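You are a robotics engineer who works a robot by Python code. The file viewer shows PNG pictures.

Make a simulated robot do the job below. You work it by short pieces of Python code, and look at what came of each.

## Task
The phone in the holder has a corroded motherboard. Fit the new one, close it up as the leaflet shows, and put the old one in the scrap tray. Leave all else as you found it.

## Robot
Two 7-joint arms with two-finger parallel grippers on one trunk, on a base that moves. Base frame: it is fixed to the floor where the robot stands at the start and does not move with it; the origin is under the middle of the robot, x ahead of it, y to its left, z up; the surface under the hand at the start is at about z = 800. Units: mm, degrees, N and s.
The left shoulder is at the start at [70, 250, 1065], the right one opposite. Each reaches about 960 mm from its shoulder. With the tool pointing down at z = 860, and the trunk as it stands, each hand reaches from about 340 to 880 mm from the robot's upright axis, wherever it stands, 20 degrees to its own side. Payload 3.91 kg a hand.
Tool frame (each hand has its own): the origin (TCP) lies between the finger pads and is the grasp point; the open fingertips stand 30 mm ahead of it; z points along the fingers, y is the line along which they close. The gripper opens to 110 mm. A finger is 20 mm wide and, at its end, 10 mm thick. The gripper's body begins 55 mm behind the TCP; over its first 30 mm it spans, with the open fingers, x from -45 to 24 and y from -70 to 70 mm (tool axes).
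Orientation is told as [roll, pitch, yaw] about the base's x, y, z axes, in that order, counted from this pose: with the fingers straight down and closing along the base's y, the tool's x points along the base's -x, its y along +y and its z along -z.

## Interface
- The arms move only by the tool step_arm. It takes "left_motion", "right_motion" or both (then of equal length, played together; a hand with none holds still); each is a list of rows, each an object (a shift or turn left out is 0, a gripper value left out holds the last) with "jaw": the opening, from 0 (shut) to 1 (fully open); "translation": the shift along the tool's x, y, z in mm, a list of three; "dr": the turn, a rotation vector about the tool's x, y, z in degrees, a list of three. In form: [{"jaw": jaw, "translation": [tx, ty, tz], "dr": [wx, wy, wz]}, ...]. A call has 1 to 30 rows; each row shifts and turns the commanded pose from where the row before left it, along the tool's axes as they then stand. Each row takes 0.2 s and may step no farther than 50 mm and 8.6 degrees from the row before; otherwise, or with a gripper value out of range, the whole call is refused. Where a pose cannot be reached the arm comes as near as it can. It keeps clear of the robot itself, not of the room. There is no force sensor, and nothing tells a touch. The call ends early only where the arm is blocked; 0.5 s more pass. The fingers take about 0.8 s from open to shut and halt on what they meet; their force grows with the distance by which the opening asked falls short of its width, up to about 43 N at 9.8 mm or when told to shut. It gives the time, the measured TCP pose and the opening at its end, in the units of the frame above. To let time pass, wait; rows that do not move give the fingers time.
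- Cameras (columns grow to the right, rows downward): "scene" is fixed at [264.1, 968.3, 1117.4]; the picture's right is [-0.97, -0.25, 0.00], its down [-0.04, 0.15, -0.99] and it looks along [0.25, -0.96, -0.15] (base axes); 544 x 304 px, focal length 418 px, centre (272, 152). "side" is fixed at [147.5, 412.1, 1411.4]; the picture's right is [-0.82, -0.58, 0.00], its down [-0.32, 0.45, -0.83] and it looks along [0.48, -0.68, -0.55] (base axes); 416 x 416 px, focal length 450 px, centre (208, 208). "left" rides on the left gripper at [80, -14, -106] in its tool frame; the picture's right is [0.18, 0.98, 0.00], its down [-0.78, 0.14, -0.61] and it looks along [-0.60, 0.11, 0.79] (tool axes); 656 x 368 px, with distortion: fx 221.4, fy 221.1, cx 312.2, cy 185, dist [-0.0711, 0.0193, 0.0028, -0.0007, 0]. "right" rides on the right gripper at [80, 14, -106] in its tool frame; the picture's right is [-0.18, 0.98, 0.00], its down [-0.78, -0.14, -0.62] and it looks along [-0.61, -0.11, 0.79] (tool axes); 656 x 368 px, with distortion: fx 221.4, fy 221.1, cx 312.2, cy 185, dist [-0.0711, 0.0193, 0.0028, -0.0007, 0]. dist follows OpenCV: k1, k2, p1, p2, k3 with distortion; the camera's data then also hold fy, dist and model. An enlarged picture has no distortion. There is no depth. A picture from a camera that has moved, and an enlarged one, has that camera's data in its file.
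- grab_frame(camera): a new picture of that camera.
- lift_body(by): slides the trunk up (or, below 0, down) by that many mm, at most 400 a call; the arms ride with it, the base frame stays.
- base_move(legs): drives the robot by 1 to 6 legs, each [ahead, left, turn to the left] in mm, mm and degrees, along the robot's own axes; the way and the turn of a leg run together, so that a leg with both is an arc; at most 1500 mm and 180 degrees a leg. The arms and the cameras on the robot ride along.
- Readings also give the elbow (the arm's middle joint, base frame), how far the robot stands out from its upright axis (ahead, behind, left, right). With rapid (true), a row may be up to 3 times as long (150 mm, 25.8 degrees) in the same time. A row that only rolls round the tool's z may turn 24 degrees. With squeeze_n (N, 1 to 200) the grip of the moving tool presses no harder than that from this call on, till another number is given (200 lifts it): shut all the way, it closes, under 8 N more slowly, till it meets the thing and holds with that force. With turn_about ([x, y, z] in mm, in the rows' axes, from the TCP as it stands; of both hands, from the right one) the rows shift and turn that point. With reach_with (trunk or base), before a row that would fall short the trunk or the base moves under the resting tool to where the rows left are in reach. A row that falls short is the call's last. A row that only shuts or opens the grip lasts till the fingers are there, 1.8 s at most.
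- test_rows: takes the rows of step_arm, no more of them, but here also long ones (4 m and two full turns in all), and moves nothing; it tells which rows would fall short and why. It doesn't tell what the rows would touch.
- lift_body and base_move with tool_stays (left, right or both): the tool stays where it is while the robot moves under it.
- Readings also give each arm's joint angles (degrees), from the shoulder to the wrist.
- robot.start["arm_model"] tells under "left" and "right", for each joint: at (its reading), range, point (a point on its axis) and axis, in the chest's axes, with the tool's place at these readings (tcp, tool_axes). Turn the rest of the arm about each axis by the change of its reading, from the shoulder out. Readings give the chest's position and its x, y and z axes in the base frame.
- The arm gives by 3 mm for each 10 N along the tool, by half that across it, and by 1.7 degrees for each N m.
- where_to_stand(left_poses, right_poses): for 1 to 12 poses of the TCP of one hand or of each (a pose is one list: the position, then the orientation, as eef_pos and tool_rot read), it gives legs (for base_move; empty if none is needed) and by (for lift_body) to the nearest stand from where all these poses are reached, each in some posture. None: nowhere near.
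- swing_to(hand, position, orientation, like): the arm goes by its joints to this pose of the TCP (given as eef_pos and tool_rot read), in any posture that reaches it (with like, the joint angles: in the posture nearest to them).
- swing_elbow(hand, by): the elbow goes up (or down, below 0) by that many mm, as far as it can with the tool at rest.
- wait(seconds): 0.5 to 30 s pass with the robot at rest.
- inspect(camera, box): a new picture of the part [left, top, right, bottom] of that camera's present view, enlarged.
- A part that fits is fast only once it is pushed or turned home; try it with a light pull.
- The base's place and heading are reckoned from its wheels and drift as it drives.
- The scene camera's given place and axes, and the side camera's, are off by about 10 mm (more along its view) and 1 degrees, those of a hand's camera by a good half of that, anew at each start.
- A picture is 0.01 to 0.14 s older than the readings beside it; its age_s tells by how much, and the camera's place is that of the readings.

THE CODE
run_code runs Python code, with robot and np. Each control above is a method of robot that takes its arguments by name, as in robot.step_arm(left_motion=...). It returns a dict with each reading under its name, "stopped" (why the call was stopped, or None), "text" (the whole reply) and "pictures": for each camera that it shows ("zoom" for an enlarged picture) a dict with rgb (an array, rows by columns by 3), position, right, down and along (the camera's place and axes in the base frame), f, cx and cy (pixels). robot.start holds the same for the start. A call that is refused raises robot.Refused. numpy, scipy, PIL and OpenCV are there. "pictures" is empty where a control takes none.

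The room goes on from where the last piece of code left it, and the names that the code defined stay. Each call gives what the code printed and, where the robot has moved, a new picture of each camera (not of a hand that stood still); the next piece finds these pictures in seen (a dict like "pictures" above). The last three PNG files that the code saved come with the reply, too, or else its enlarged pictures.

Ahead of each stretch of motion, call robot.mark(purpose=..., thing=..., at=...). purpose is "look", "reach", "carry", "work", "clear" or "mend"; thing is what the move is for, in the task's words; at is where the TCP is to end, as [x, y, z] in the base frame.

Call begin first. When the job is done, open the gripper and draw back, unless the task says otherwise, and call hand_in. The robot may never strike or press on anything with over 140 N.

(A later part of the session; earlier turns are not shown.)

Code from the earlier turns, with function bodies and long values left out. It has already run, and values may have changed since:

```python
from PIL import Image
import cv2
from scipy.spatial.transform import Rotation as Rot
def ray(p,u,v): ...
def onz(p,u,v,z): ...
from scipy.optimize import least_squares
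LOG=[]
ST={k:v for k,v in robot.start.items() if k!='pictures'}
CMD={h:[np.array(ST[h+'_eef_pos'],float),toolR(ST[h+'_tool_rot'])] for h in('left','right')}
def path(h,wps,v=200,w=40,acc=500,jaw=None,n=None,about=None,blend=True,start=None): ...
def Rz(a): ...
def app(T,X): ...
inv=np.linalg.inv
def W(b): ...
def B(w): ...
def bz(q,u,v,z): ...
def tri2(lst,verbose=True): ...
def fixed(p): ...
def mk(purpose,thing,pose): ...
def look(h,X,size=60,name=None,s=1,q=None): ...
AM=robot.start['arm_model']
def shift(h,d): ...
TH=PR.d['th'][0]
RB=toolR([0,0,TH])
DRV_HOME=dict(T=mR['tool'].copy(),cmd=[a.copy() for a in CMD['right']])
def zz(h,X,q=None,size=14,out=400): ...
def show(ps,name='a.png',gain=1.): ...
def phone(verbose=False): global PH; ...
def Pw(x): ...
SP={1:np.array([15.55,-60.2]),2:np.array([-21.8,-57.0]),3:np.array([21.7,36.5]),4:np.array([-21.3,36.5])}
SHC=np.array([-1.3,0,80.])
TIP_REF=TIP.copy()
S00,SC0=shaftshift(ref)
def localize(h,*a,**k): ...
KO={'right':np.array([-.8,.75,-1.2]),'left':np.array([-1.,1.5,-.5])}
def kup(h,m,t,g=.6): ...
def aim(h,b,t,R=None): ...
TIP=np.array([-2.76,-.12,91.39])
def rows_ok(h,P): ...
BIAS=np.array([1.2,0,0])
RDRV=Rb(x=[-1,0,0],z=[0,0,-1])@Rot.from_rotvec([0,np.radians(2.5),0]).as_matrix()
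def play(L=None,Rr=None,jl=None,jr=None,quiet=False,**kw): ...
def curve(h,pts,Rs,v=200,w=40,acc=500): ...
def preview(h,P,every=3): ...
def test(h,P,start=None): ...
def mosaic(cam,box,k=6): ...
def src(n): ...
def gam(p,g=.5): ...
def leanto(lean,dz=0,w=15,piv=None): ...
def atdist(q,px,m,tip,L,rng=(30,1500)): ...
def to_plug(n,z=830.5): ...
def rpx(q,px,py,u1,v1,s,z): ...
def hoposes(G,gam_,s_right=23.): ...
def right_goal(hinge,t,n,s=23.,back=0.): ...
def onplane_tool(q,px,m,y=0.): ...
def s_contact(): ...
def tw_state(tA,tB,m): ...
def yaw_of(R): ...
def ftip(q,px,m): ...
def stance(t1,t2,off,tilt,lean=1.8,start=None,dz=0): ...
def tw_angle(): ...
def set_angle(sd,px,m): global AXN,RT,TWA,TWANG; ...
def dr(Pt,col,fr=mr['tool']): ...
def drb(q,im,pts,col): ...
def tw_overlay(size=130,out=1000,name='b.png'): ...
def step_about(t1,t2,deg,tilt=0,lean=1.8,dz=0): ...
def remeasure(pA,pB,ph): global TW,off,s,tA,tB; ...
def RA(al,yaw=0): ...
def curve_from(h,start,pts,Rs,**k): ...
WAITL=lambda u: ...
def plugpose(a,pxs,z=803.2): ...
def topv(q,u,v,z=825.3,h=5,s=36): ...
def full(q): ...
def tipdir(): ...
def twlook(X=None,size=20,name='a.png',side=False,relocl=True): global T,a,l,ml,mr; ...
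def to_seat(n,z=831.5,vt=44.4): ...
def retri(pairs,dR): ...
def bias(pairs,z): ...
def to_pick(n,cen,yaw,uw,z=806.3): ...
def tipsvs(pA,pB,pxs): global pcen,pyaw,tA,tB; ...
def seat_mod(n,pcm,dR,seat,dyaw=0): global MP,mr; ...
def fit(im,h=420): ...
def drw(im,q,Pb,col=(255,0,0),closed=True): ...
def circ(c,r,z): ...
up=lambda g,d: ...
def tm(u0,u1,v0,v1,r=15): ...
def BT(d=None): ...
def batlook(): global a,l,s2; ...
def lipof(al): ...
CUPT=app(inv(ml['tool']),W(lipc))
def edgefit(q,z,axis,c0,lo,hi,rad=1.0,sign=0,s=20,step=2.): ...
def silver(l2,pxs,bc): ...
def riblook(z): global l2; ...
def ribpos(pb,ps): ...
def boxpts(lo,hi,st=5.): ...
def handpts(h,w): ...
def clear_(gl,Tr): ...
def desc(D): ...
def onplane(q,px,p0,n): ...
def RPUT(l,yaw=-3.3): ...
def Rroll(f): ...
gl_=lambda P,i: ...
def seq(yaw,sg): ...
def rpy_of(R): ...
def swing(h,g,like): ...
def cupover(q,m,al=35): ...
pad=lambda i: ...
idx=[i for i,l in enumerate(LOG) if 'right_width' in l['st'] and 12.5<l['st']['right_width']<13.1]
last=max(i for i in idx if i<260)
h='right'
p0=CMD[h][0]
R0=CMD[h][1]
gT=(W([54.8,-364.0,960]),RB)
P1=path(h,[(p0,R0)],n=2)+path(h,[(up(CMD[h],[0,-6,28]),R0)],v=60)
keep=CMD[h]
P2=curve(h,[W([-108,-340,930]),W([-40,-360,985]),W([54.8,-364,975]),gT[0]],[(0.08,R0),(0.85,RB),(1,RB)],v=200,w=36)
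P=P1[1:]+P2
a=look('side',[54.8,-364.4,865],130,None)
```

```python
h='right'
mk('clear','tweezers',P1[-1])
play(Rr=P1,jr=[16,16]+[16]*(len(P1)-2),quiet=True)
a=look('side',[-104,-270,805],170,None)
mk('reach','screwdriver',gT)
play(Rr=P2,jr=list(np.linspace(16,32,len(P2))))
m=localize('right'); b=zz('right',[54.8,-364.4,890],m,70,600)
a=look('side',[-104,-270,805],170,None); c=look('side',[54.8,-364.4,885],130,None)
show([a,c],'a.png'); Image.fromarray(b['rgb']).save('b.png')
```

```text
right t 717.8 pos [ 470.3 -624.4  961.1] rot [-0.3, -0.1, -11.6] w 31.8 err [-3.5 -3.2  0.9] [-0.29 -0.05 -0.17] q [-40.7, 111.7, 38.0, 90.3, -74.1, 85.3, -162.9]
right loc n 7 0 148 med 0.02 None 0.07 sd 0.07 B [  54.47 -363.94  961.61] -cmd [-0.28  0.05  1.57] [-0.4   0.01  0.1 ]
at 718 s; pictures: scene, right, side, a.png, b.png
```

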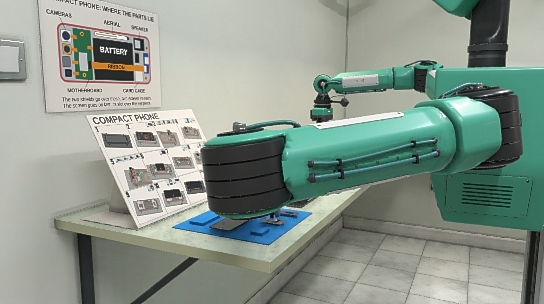

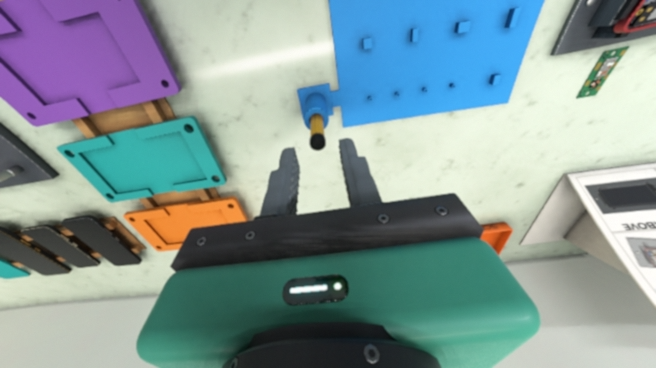

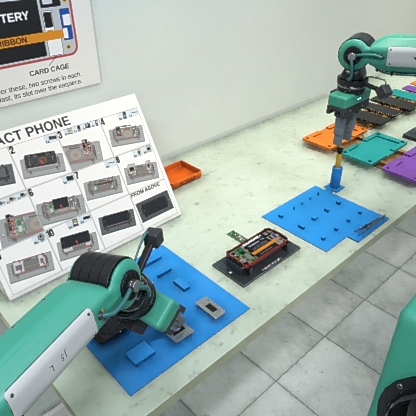

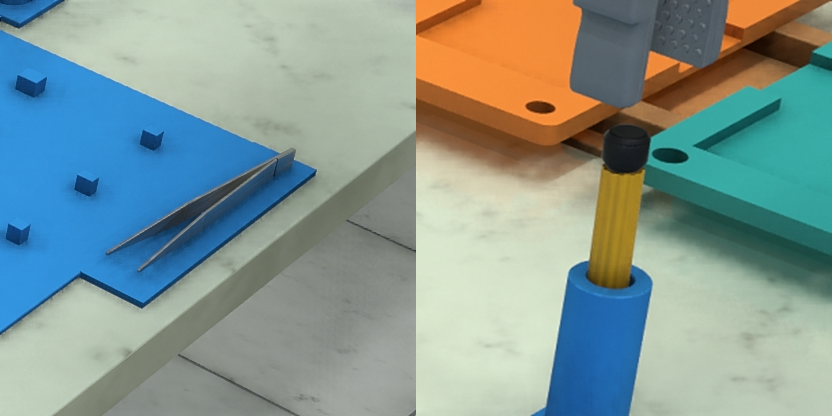

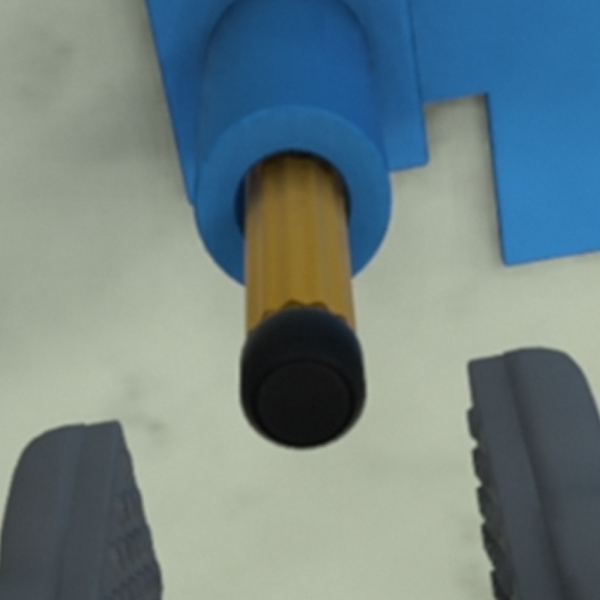

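```python
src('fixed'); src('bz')
cs=fixed(mosaic('side',[310,130,366,200],6)); 
s2=zz('side',[54.8,-364.4,885],cs,70,600)
print(B(onz(b,304,400,910.5)) if True else None)
im1=gam(b,.6).copy(); im2=gam(s2,.6).copy()
for im,q in((im1,b),(im2,s2)):
    drw(im,q,circ([54.8,-364.4],4.5,910.5)); drw(im,q,circ([54.8,-364.4],6.5,898),(0,255,0)); drw(im,q,circ([54.8,-364.4],7.2,860),(255,255,0)); drw(im,q,circ([54.8,-364.4],12,860),(255,255,0))
show([im1,im2],'a.png')
```

```text
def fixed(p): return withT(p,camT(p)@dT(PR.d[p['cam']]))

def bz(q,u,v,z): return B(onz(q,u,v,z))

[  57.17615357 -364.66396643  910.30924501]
at 718 s; pictures: a.png
```

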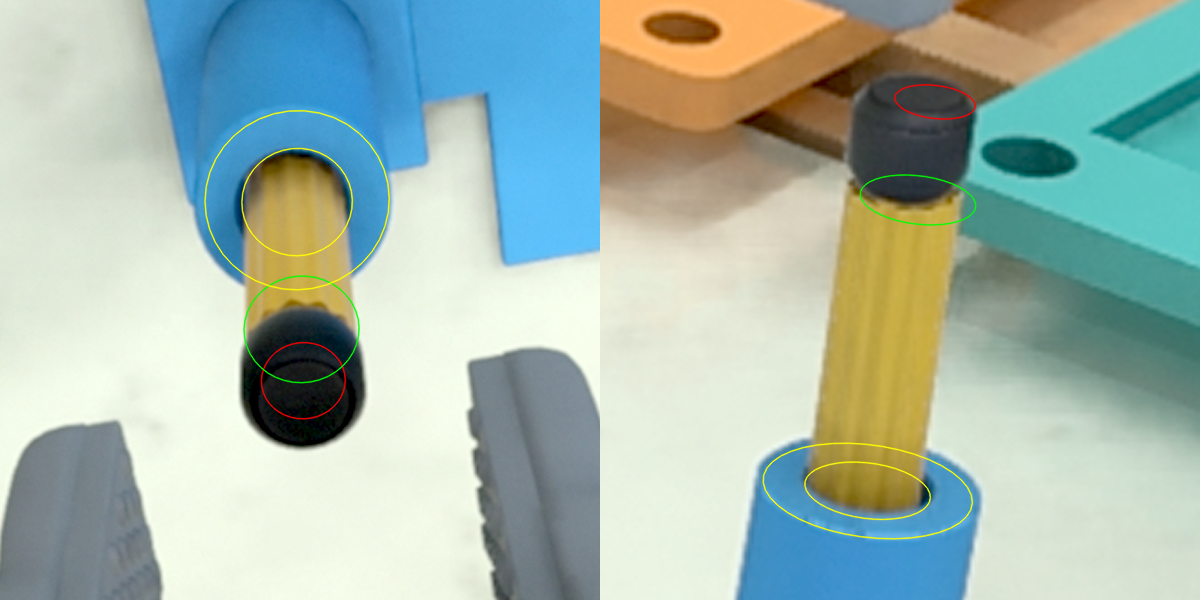

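```python
def yedges(q,rows):
    im=q['rgb'].astype(float); y=(im[...,0]-im[...,2])/(im.sum(2)+1); out=[]
    for r_ in rows:
        p=cv2.GaussianBlur(y,(0,0),1.2)[r_]; pk=p.max(); c=np.where(p>pk*.75)[0]; c=int(np.median(c))
        res=[]
        for sg in(-1,1):
            i=c
            while p[i]>pk*.35 and 0<i<len(p)-1: i+=sg
            seg=np.arange(i-8,i+9); d=np.abs(np.gradient(im[r_-2:r_+3].mean(0),axis=0)).sum(1)[seg]; w=np.clip(d-d.max()*.5,0,None); res.append((seg*w).sum()/w.sum()+.5)
        out.append((r_+.5,*res))
    return np.array(out)
e2=yedges(s2,range(225,430,15)); e1=yedges(b,range(200,300,10)); print(e2.round(1)[::3],e1.round(1)[::3])
def res(x):
    a0=W([x[0],x[1],890]); d=W([x[0]+x[2]*100,x[1]+x[3]*100,990])-a0; d/=np.linalg.norm(d); o=[]
    for q,e in((s2,e2),(b,e1)):
        for y,xl,xr in e:
            for xx in(xl,xr):
                p,r_=ray(q,xx,y); n=np.cross(r_,d); n/=np.linalg.norm(n); o.append(abs((p-a0)@n)-x[4])
    return np.array(o)
s_=least_squares(res,[56,-364.5,0.02,0,6.5],loss='cauchy',f_scale=.1); x=s_.x; print(x.round(3),np.degrees(x[2:4]).round(2),np.abs(s_.fun).mean(), 'top',x[:2]+x[2:4]*20.5,'tip',x[:2]-x[2:4]*87.6)
```

```text
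[[225.5 240.8 357.7]
 [270.5 235.9 352.8]
 [315.5 229.2 344.6]
 [360.5 222.5 337.6]
 [405.5 216.7 331. ]] [[200.5 244.9 348.4]
 [230.5 244.3 347. ]
 [260.5 244.6 350.1]
 [290.5 245.6 352.1]]
[  56.623 -364.767    0.034   -0.001    6.469] [ 1.96 -0.04] 0.07393688203826417 top [  57.32525641 -364.78137747] tip [  53.6214184  -364.70788238]
at 718 s; pictures: none, as the robot has not moved
```

```python
h='right'; Z0=np.zeros(3)
RD=Rot.from_rotvec(Rz(TH)@np.radians([0.35,1.9,0])).as_matrix()@RB; print(Rz(-TH)@RD[:,2])
kup(h,m,Z0,1.0); print(KO[h])
g=aim(h,[56.75,-364.77,894.3],Z0,RD); mk('reach','screwdriver',g)
P=path(h,[g],v=80,acc=250); play(Rr=P,jr=list(np.linspace(32,24,len(P))))
m=localize(h); print(B(m['tool'][:3,3]).round(2),B(app(m['tool'],np.array([0,0,91.4]))).round(2))
b=zz('right',[56,-364.4,885],m,70,600); cs=fixed(mosaic('side',[310,130,366,200],6)); s2=zz('side',[54.8,-364.4,885],cs,70,600); show([gam(b,.7),gam(s2,.7)])
```

```text
[-0.03315497  0.00610749 -0.99943156]
[-0.28296585  0.0482867   1.56955303]
right t 719.4 pos [ 471.9 -625.   894.1] rot [0.3, 1.8, -11.6] w 23.4 err [-4.  -2.5  1.2] [-0.09 -0.09 -0.18] q [-47.3, 112.6, 36.0, 89.6, -73.8, 78.6, -163.6]
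right loc n 8 0 102 med 0.04 None 0.07 sd 0.05 B [  57.7  -364.08  894.2 ] -cmd [0.63 0.73 1.51] [-0.23 -0.05  0.09]
[  57.7  -364.08  894.2 ] [  54.73 -363.81  802.85]
at 719 s; pictures: scene, right, side, a.png
```

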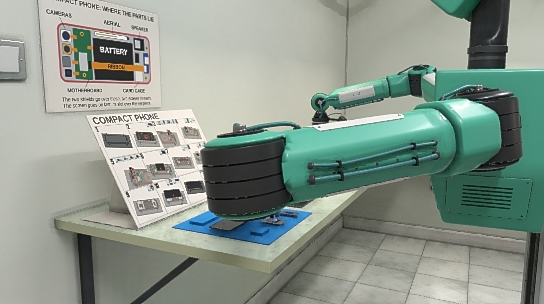

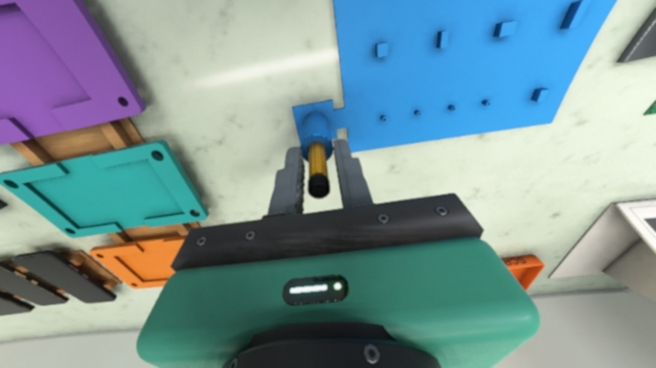

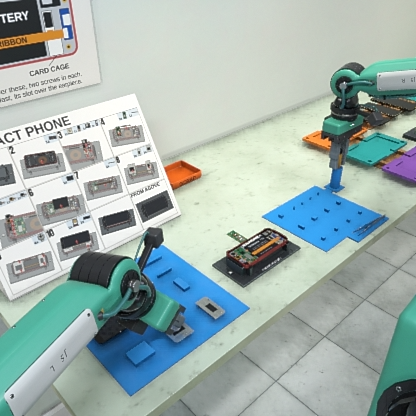

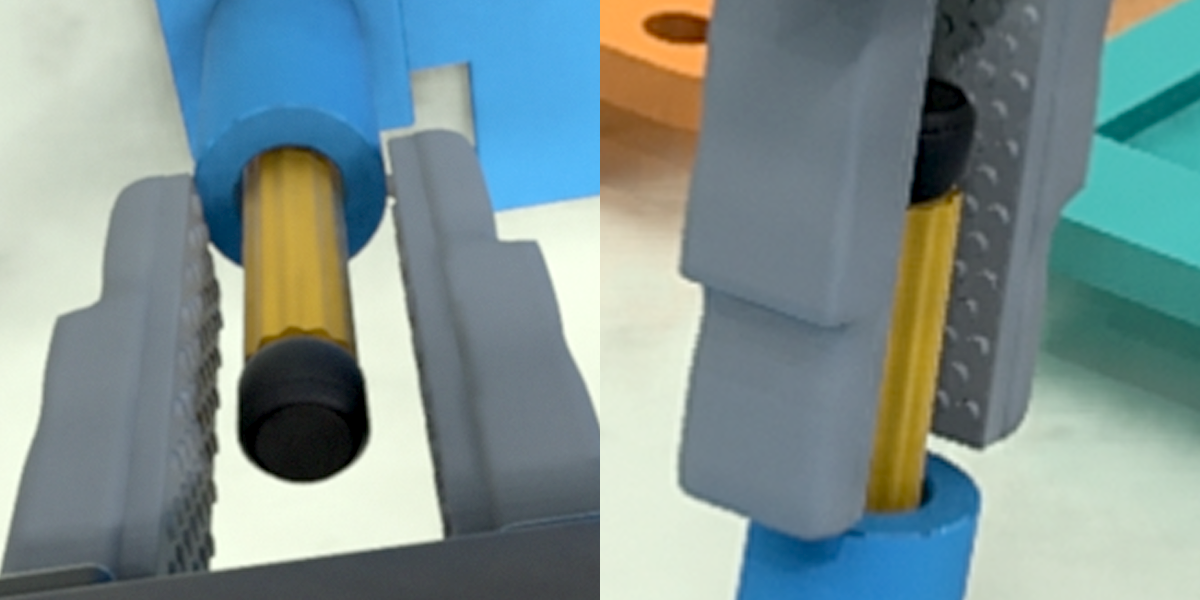

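```python
kup(h,m,Z0,.9); g=aim(h,[56.75,-364.77,894.2],Z0)
play(Rr=[g,g,g],jr=[20,17,0],squeeze_n=200)
m=localize(h); print(B(m['tool'][:3,3]).round(2),B(app(m['tool'],np.array([0,0,91.4]))).round(2))
DRV_HOME2={'T':m['tool'].copy(),'cmd':[CMD[h][0].copy(),CMD[h][1].copy()]}
```

```text
right t 720.4 pos [ 471.4 -624.4  895.8] rot [0.3, 1.8, -11.6] w 12.3 err [-3.5 -1.5  2.9] [-0.09 -0.09 -0.18] q [-47.1, 112.5, 36.0, 89.7, -73.8, 78.8, -163.5]
right loc n 8 0 109 med 0.04 None 0.07 sd 0.05 B [  56.8  -364.08  895.27] -cmd [0.63 1.32 2.55] [-0.19 -0.02  0.07]
[  56.8  -364.08  895.27] [  53.79 -363.76  803.92]
at 720 s; pictures: scene, right, side, 10709_zoom.png, 10710_zoom.png, 10711_zoom.png
```

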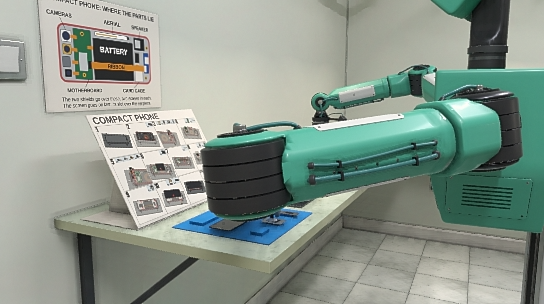

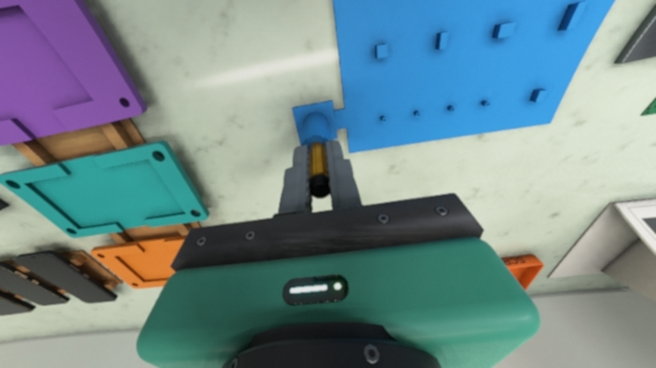

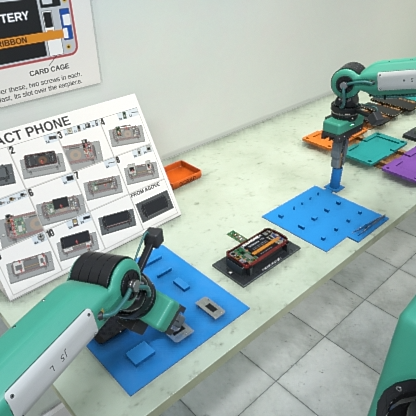

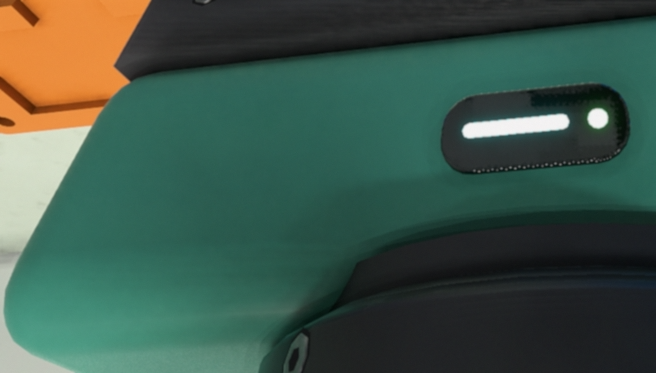

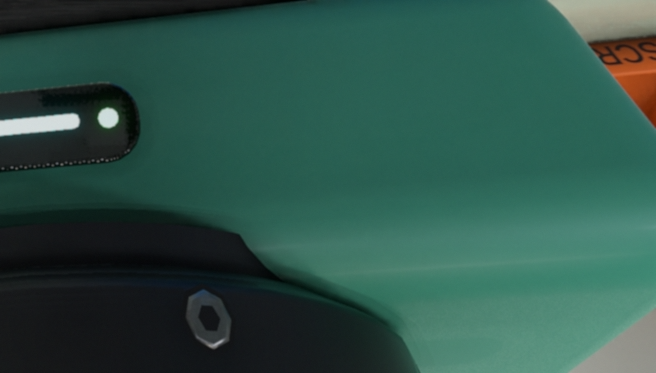

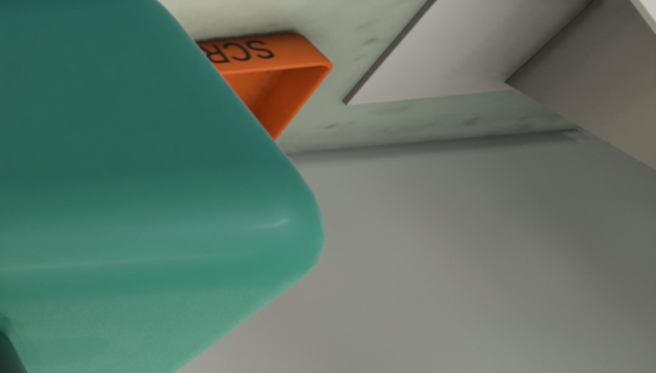

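```python
h='left'; print(B(CMD[h][0]+CMD[h][1]@CUPT), KO[h])
g=shift(h,[0,0,22]); mk('carry','big shield',g)
play(path(h,[g],v=25,acc=60))
mL=localize(h); print(B(app(mL['tool'],CUPT)).round(2))
cb=B(app(mL['tool'],CUPT)); q=zz(h,[cb[0]-6,cb[1],cb[2]],mL,75,800)
s=look('side',[cb[0]-6,cb[1],cb[2]-5],100,None); sc=look('scene',[cb[0]-6,cb[1],cb[2]-5],70,None)
Image.fromarray(gam(q,.8)).save('a.png'); Image.fromarray(s['rgb']).resize((832,832),Image.LANCZOS).save('b.png');Image.fromarray(sc['rgb']).resize((1088,608),Image.LANCZOS).save('c.png')
```

```text
[-33.70398635 252.69304504 804.19122883] [-0.08050906  2.82739192  0.66364997]
left t 722.0 pos [510.1  15.  868.4] rot [0.0, 35.2, 88.6] w 18.3 err [0.6 0.6 1.1] [-0.21  0.11  0.22] q [83.2, 48.8, -88.3, 119.6, -86.8, 55.0, -15.6]
left loc n 9 0 7 med 0.04 None 0.08 sd 0.06 B [-35.83 269.6  868.32] -cmd [0.34 3.41 0.86] [-0.13  0.13  0.4 ]
[-33.41 256.   827.05]
at 722 s; pictures: scene, left, side, a.png, b.png, c.png
```

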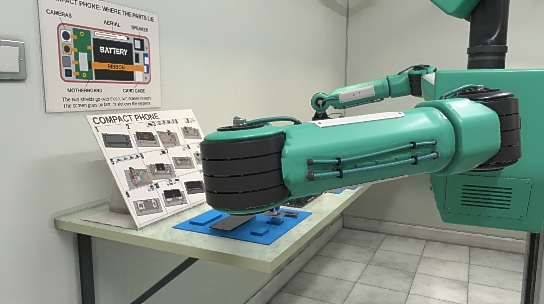

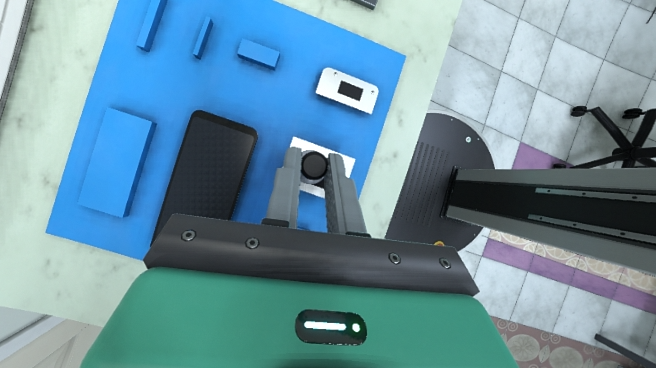

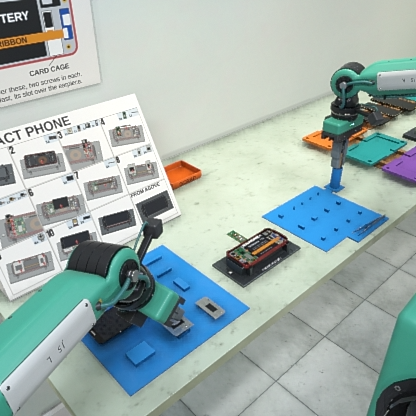

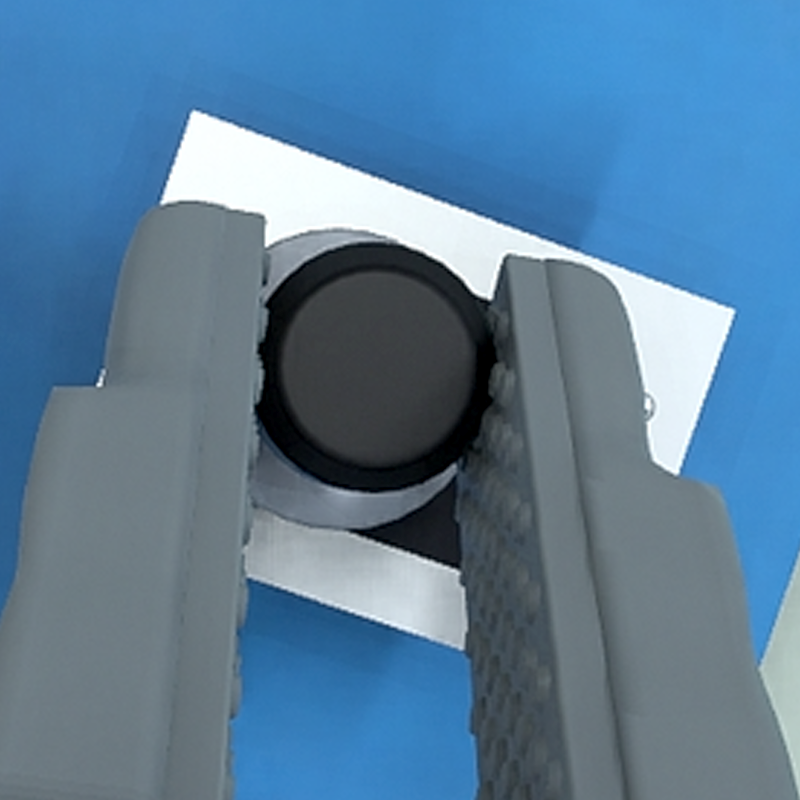

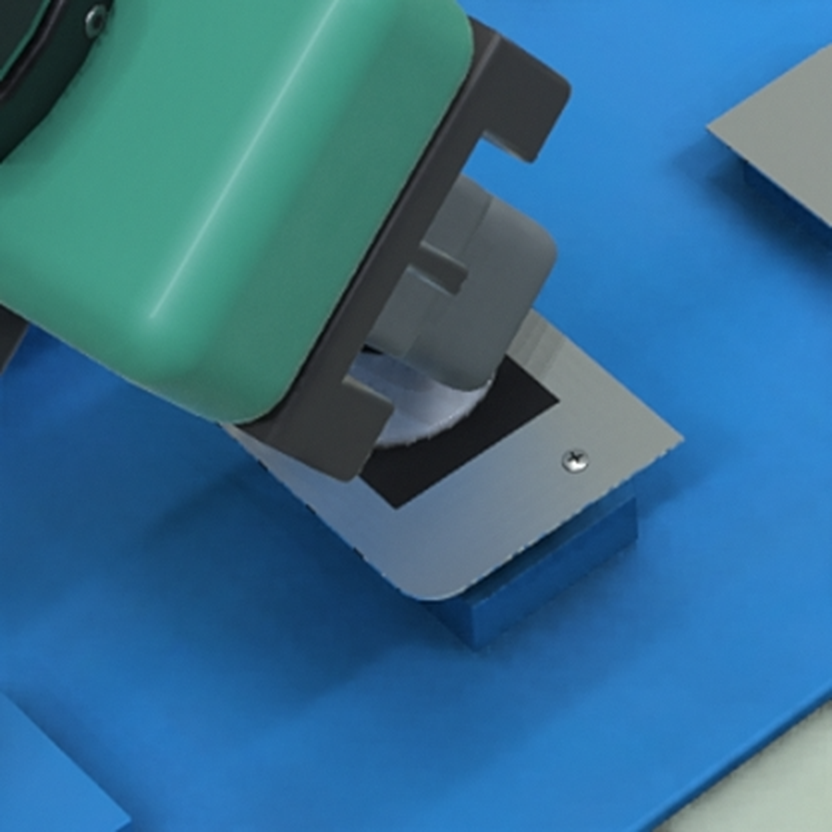

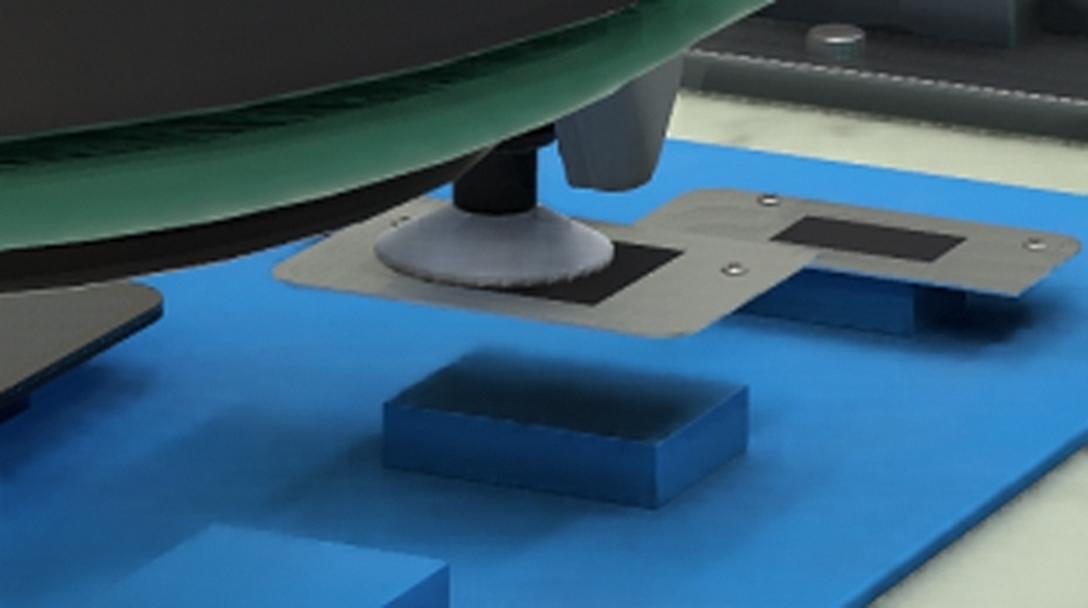

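```python
print(B(app(mL['tool'],CUPT)))
sS=dict(s); 
X1=tri2([(q,735,311),(s,684/2,438/2)])
X2=tri2([(q,645,406),(s,575/2,459/2),(sc,735/2,268/2)])
X3=tri2([(q,735,311),(sc,817/2,255/2)])
zs=826.85
for z in(826.6,827.0): print(z,bz(q,193,110,z).round(2),bz(q,735,311,z).round(2),bz(q,645,406,z+.9).round(2))
print('edge -v',edgefit(q,zs,1,237.3,-65,-15,1.5)); print('edge -u',edgefit(q,zs,0,-67.2,238,249,1.5,step=1.)); print('edge +u',edgefit(q,zs,0,-12.5,238,243,1.5,step=.8))
a=zz('left',[-61.1,249.8,827.7],mL,12,400); b_=zz('side',[-61.1,249.8,827.7],None,14,400); c_=zz('scene',[-18.1,249.4,827.7],None,14,400); show([gam(a,1.5),gam(b_,1),gam(c_,1)])
```

```text
[-33.40796867 256.00083919 827.04807194]
B [-67.13 237.58 827.02] miss [0.03, 0.03]
B [-61.34 249.21 827.4 ] miss [0.42, 0.21, 0.29]
B [-66.86 237.75 826.56] miss [0.41, 0.41]
826.6 [-12.66 237.   826.73] [-67.19 237.56 826.72] [-61.66 249.01 827.63]
827.0 [-12.68 237.06 827.13] [-67.08 237.62 827.12] [-61.57 249.04 828.03]
edge -v (np.float64(237.24), np.float64(-0.53), 25, 25)
edge -u (np.float64(-67.15), np.float64(-0.55), 11, 11)
edge +u (np.float64(-12.59), np.float64(-0.64), 7, 7)
at 722 s; pictures: a.png
```

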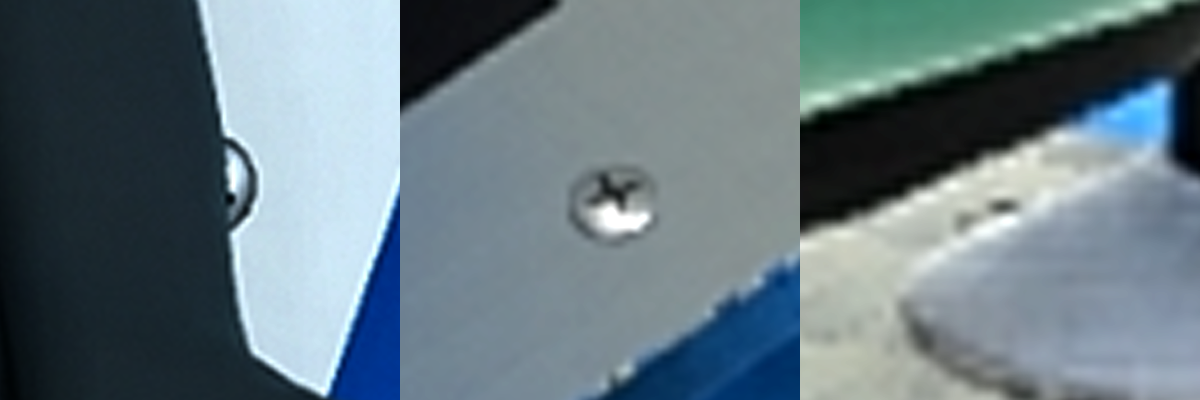

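```python
print(bz(a,211,185.5,827.2).round(2),bz(b_,214,204,827.3).round(2), bz(s,342,219,826.9).round(2))
print(phone(True)); print([Pw([*SP[i],829.4]).round(2) for i in (1,2,3,4)])
q=zz('side',[0,38,829],None,75,900); im=gam(q,.8).copy()
for i in(3,4): drw(im,q,circ(Pw([*SP[i],829.4])[:2],1.,829.4))
drw(im,q,[Pw(p) for p in([-27.28,24.4,829.85],[27.28,24.4,829.85],[27.28,62,829.85],[-27.28,62,829.85])],(0,255,0))
Image.fromarray(im).save('a.png')
```

```text
[-61.36 249.25 827.33] [-61.38 249.41 827.43] [-67.13 237.55 827.02]
 phone [ 0.28 -0.02 -0.01] [('of', 27, np.float64(-0.02)), ('or', 30, np.float64(0.01)), ('in', 22, np.float64(0.08)), ('il', 20, np.float64(-0.04))]
[ 0.28238863 -0.02387087 -0.01350921]
[array([ 15.82, -60.23, 829.4 ]), array([-21.62, -57.  , 829.4 ]), array([ 21.76,  36.37, 829.4 ]), array([-21.18,  36.54, 829.4 ])]
at 722 s; pictures: a.png
```

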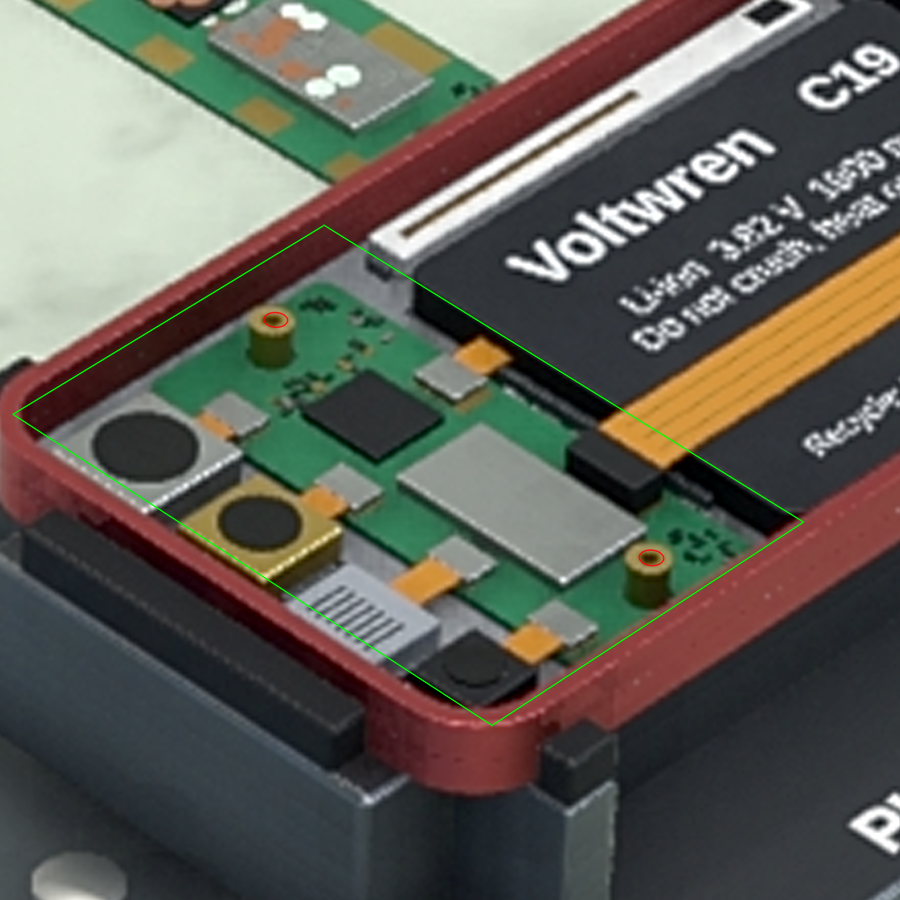

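```python
h='left'; Tt=mL['tool']
SHT=app(inv(Tt),W([-39.83,249.1,826.95])); SHU=Tt[:3,:3].T@Rz(TH)@np.array([1,-.0096,0]); SHN=Tt[:3,:3].T@Rz(TH)@np.array([0,0,1.]); print(SHT)
kup(h,mL,SHT,1.); R1=Rz(.35)@CMD[h][1]
g=aim(h,[0.3,60,846],SHT,R1)
P=curve(h,[aim(h,[-39,245,850],SHT,R1)[0],aim(h,[-5,100,852],SHT,R1)[0],g[0]],[(1,R1)],v=110,acc=200); print(len(P))
if test(h,P):
    mk('carry','big shield',aim(h,[0.3,36.5,829.85],SHT,R1)); play(P)
    mL=localize(h); print(B(app(mL['tool'],SHT)).round(2))
    q=zz(h,[0,40,829.4],mL,80,900); im=gam(q,.8).copy()
    for i in(3,4): drw(im,q,circ(Pw([*SP[i],829.4])[:2],1.,829.4))
    Image.fromarray(im).save('a.png')
    show([zz(h,Pw([*SP[i],829.4]),mL,10,400) for i in (3,4)],'b.png')
```

```text
[-7.83417092  7.54436046 45.0485136 ]
13
every row is in reach
left t 725.1 pos [ 511.8 -179.9  887.4] rot [0.0, 35.2, 88.6] w 18.3 err [ 0.6 -1.1  1. ] [-0.21  0.1  -0.14] q [86.4, 20.2, -88.6, 103.4, -93.2, 55.7, -0.4]
left loc n 8 3 50 med 0.05 0.13 0.07 sd 0.09 B [  5.71  80.26 886.62] -cmd [1.91 3.16 0.14] [-0.13  0.11  0.04]
[  1.73  59.75 845.26]
at 725 s; pictures: scene, left, side, a.png, b.png
```

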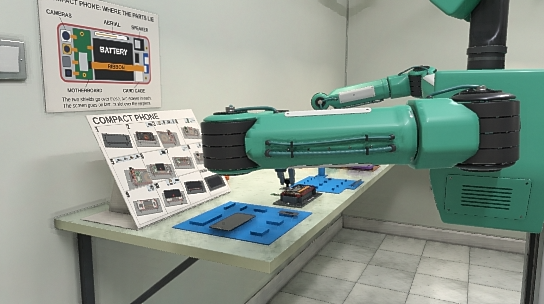

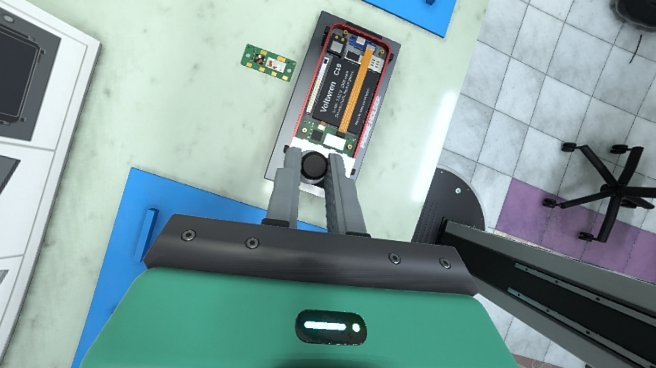

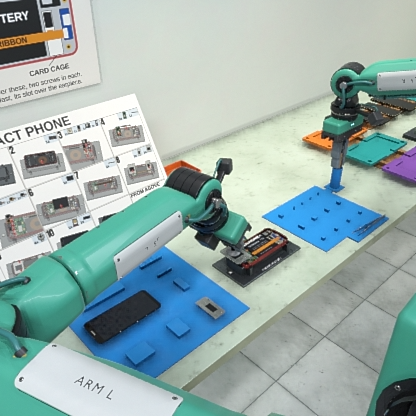

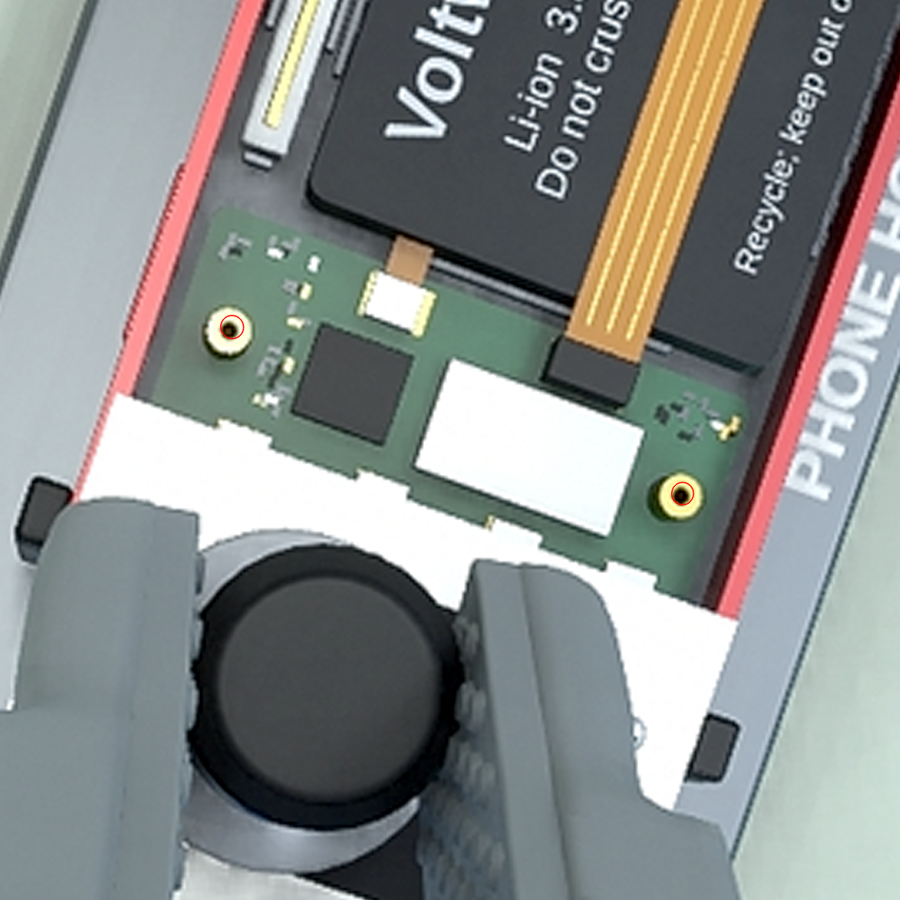

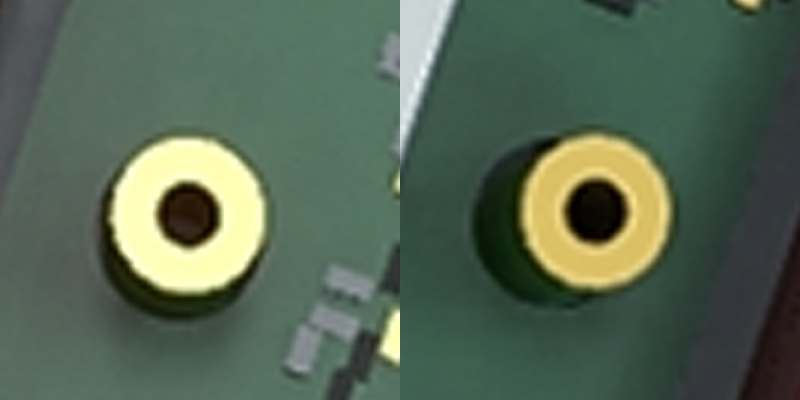

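```python
z3,z4=[zz(h,Pw([*SP[i],829.4]),mL,10,400) for i in (3,4)]
b3=bz(z3,188,214,829.27); b4=bz(z4,196,211,829.27); print(b3.round(2),b4.round(2),np.linalg.norm(b3-b4))
mid=(b3+b4)/2; yb=np.degrees(np.arctan2(b3[1]-b4[1],b3[0]-b4[0]))
def shyaw(m): d=Rz(-TH)@m['tool'][:3,:3]@SHU; n=Rz(-TH)@m['tool'][:3,:3]@SHN; return np.degrees(np.arctan2(d[1],d[0])),np.degrees(n[:2])
print(mid,yb,shyaw(mL)); 
c0=B(app(mL['tool'],SHT)); q=zz(h,c0,mL,80,900); print('edge',edgefit(q,c0[2]-.1,1,c0[1]-11.85,c0[0]-25,c0[0]+25,1.),edgefit(q,c0[2]-.1,0,c0[0]-27.28,c0[1]-11,c0[1]+2,1.,step=1.), c0)
kup(h,mL,SHT,.9); R1=Rz(yb-shyaw(mL)[0])@CMD[h][1]
g=aim(h,[mid[0],mid[1],833.6],SHT,R1); P=curve(h,[aim(h,[mid[0],mid[1]+1,842],SHT,R1)[0],g[0]],[(.6,R1),(1,R1)],v=40,acc=80)
play(P); mL=localize(h); print(B(app(mL['tool'],SHT)).round(2),shyaw(mL))
```

```text
[ 21.93  36.78 829.29] [-21.2   36.81 829.29] 43.1256607357737
[  0.36358798  36.79202119 829.28961624] -0.04295335769434835 (np.float64(-0.5513356544091104), array([-0.01456106,  0.00293013]))
edge (np.float64(47.8), np.float64(-0.8), 20, 25) (np.float64(-25.63), np.float64(-0.52), 13, 13) [  1.72538751  59.75164874 845.25669643]
left t 727.0 pos [ 505.6 -200.8  875.9] rot [0.1, 35.1, 89.1] w 18.3 err [0.3 0.3 1.2] [-0.11  0.2  -0.2 ] q [85.6, 17.1, -89.5, 101.7, -95.5, 55.0, 2.0]
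left loc n 9 4 50 med 0.04 0.14 0.07 sd 0.08 B [  4.08  57.77 875.09] -cmd [1.72 3.66 0.33] [-0.08  0.17  0.04]
[  0.24  37.27 833.7 ] (np.float64(-0.05809669328001503), array([ 0.02595726, -0.05379083]))
at 727 s; pictures: scene, left, side, 10778_zoom.png, 10779_zoom.png, 10780_zoom.png
```

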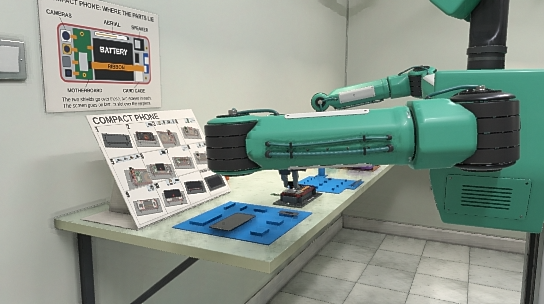

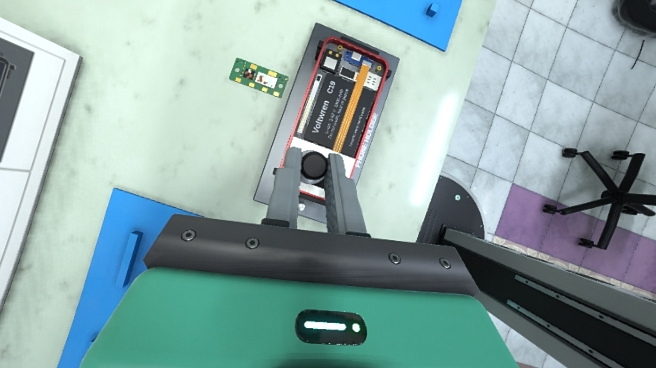

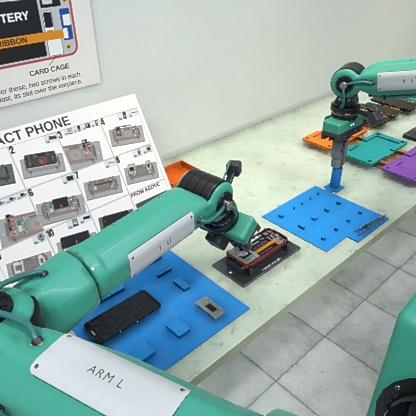

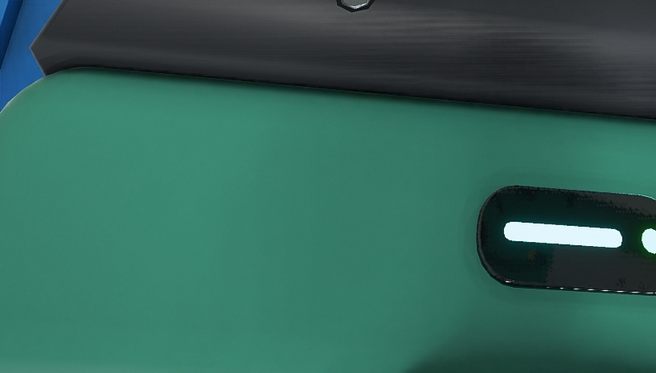

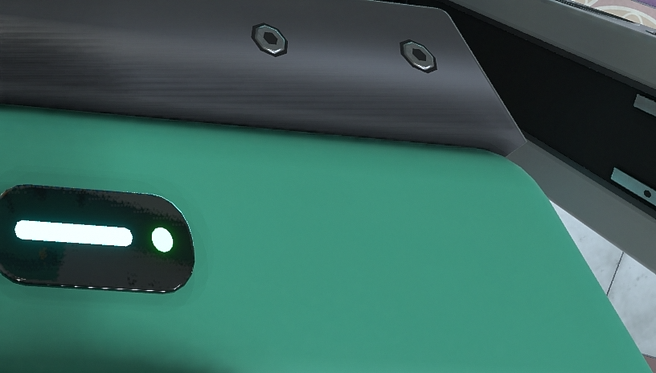

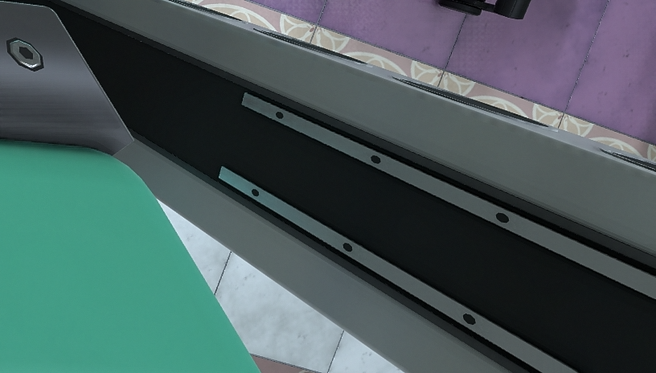

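```python
q=zz('side',[-5,40,831],None,70,900); im=gam(q,.8).copy(); c0=B(app(mL['tool'],SHT))
drw(im,q,circ([c0[0]-21.47,c0[1]],1.43,c0[2]+.3)); drw(im,q,[c0+[-27.28,-11.85,0],c0+[-27.28,15,0]],(0,255,0))
Image.fromarray(im).save('a.png')
q2=zz('left',[0,40,831],mL,80,900); Image.fromarray(gam(q2,1.)).save('b.png')
q3=zz('scene',[0,45,831],None,70,900); Image.fromarray(gam(q3,.8)).save('c.png')
```

```text
at 727 s; pictures: a.png, b.png, c.png
```

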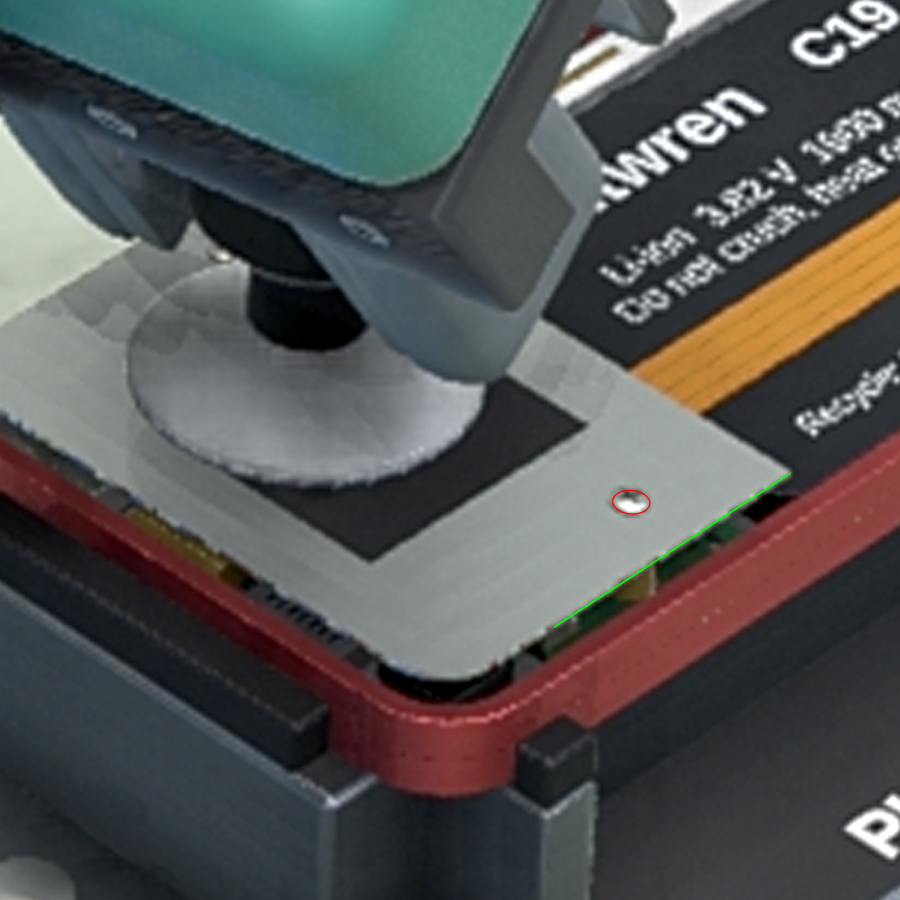

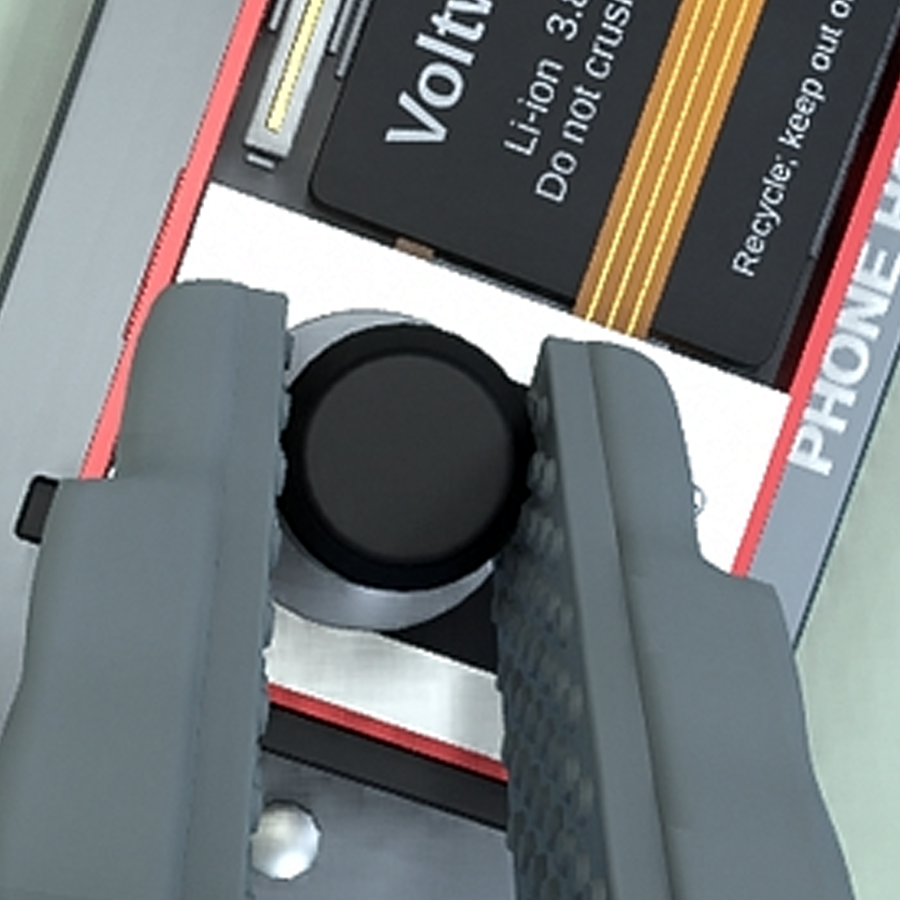

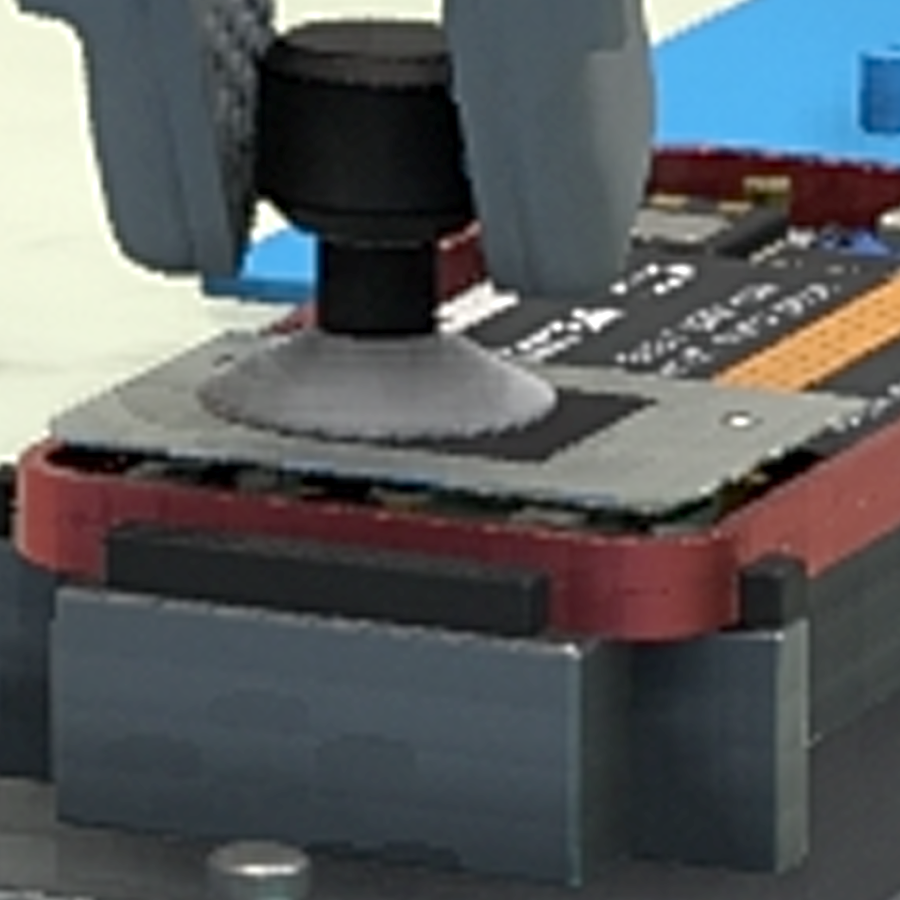

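```python
TG=np.array([.4,36.6]); kup(h,mL,SHT,.8)
play([aim(h,[*TG,832.0],SHT),aim(h,[*TG,830.3],SHT)]); mL=localize(h); c0=B(app(mL['tool'],SHT)); print(c0.round(2),shyaw(mL))
q=zz('side',[-5,40,831],None,70,700); im=gam(q,.8).copy(); drw(im,q,circ([-21.1,36.6],1.43,831.5))
q2=zz('left',[0,40,831],mL,80,700); show([im,gam(q2,1.)])
```

```text
left t 727.5 pos [ 505.8 -202.4  873.6] rot [0.1, 35.1, 89.1] w 18.3 err [ 0.5 -0.8  2.3] [-0.11  0.2  -0.2 ] q [85.5, 16.9, -89.6, 101.6, -95.8, 54.8, 2.1]
left loc n 9 4 51 med 0.03 0.13 0.07 sd 0.07 B [  4.02  56.68 872.83] -cmd [1.55 3.11 1.47] [-0.07  0.18  0.05]
[  0.17  36.19 831.44] (np.float64(-0.040127287791367754), array([ 0.04332291, -0.06713695]))
at 728 s; pictures: scene, side, a.png
```

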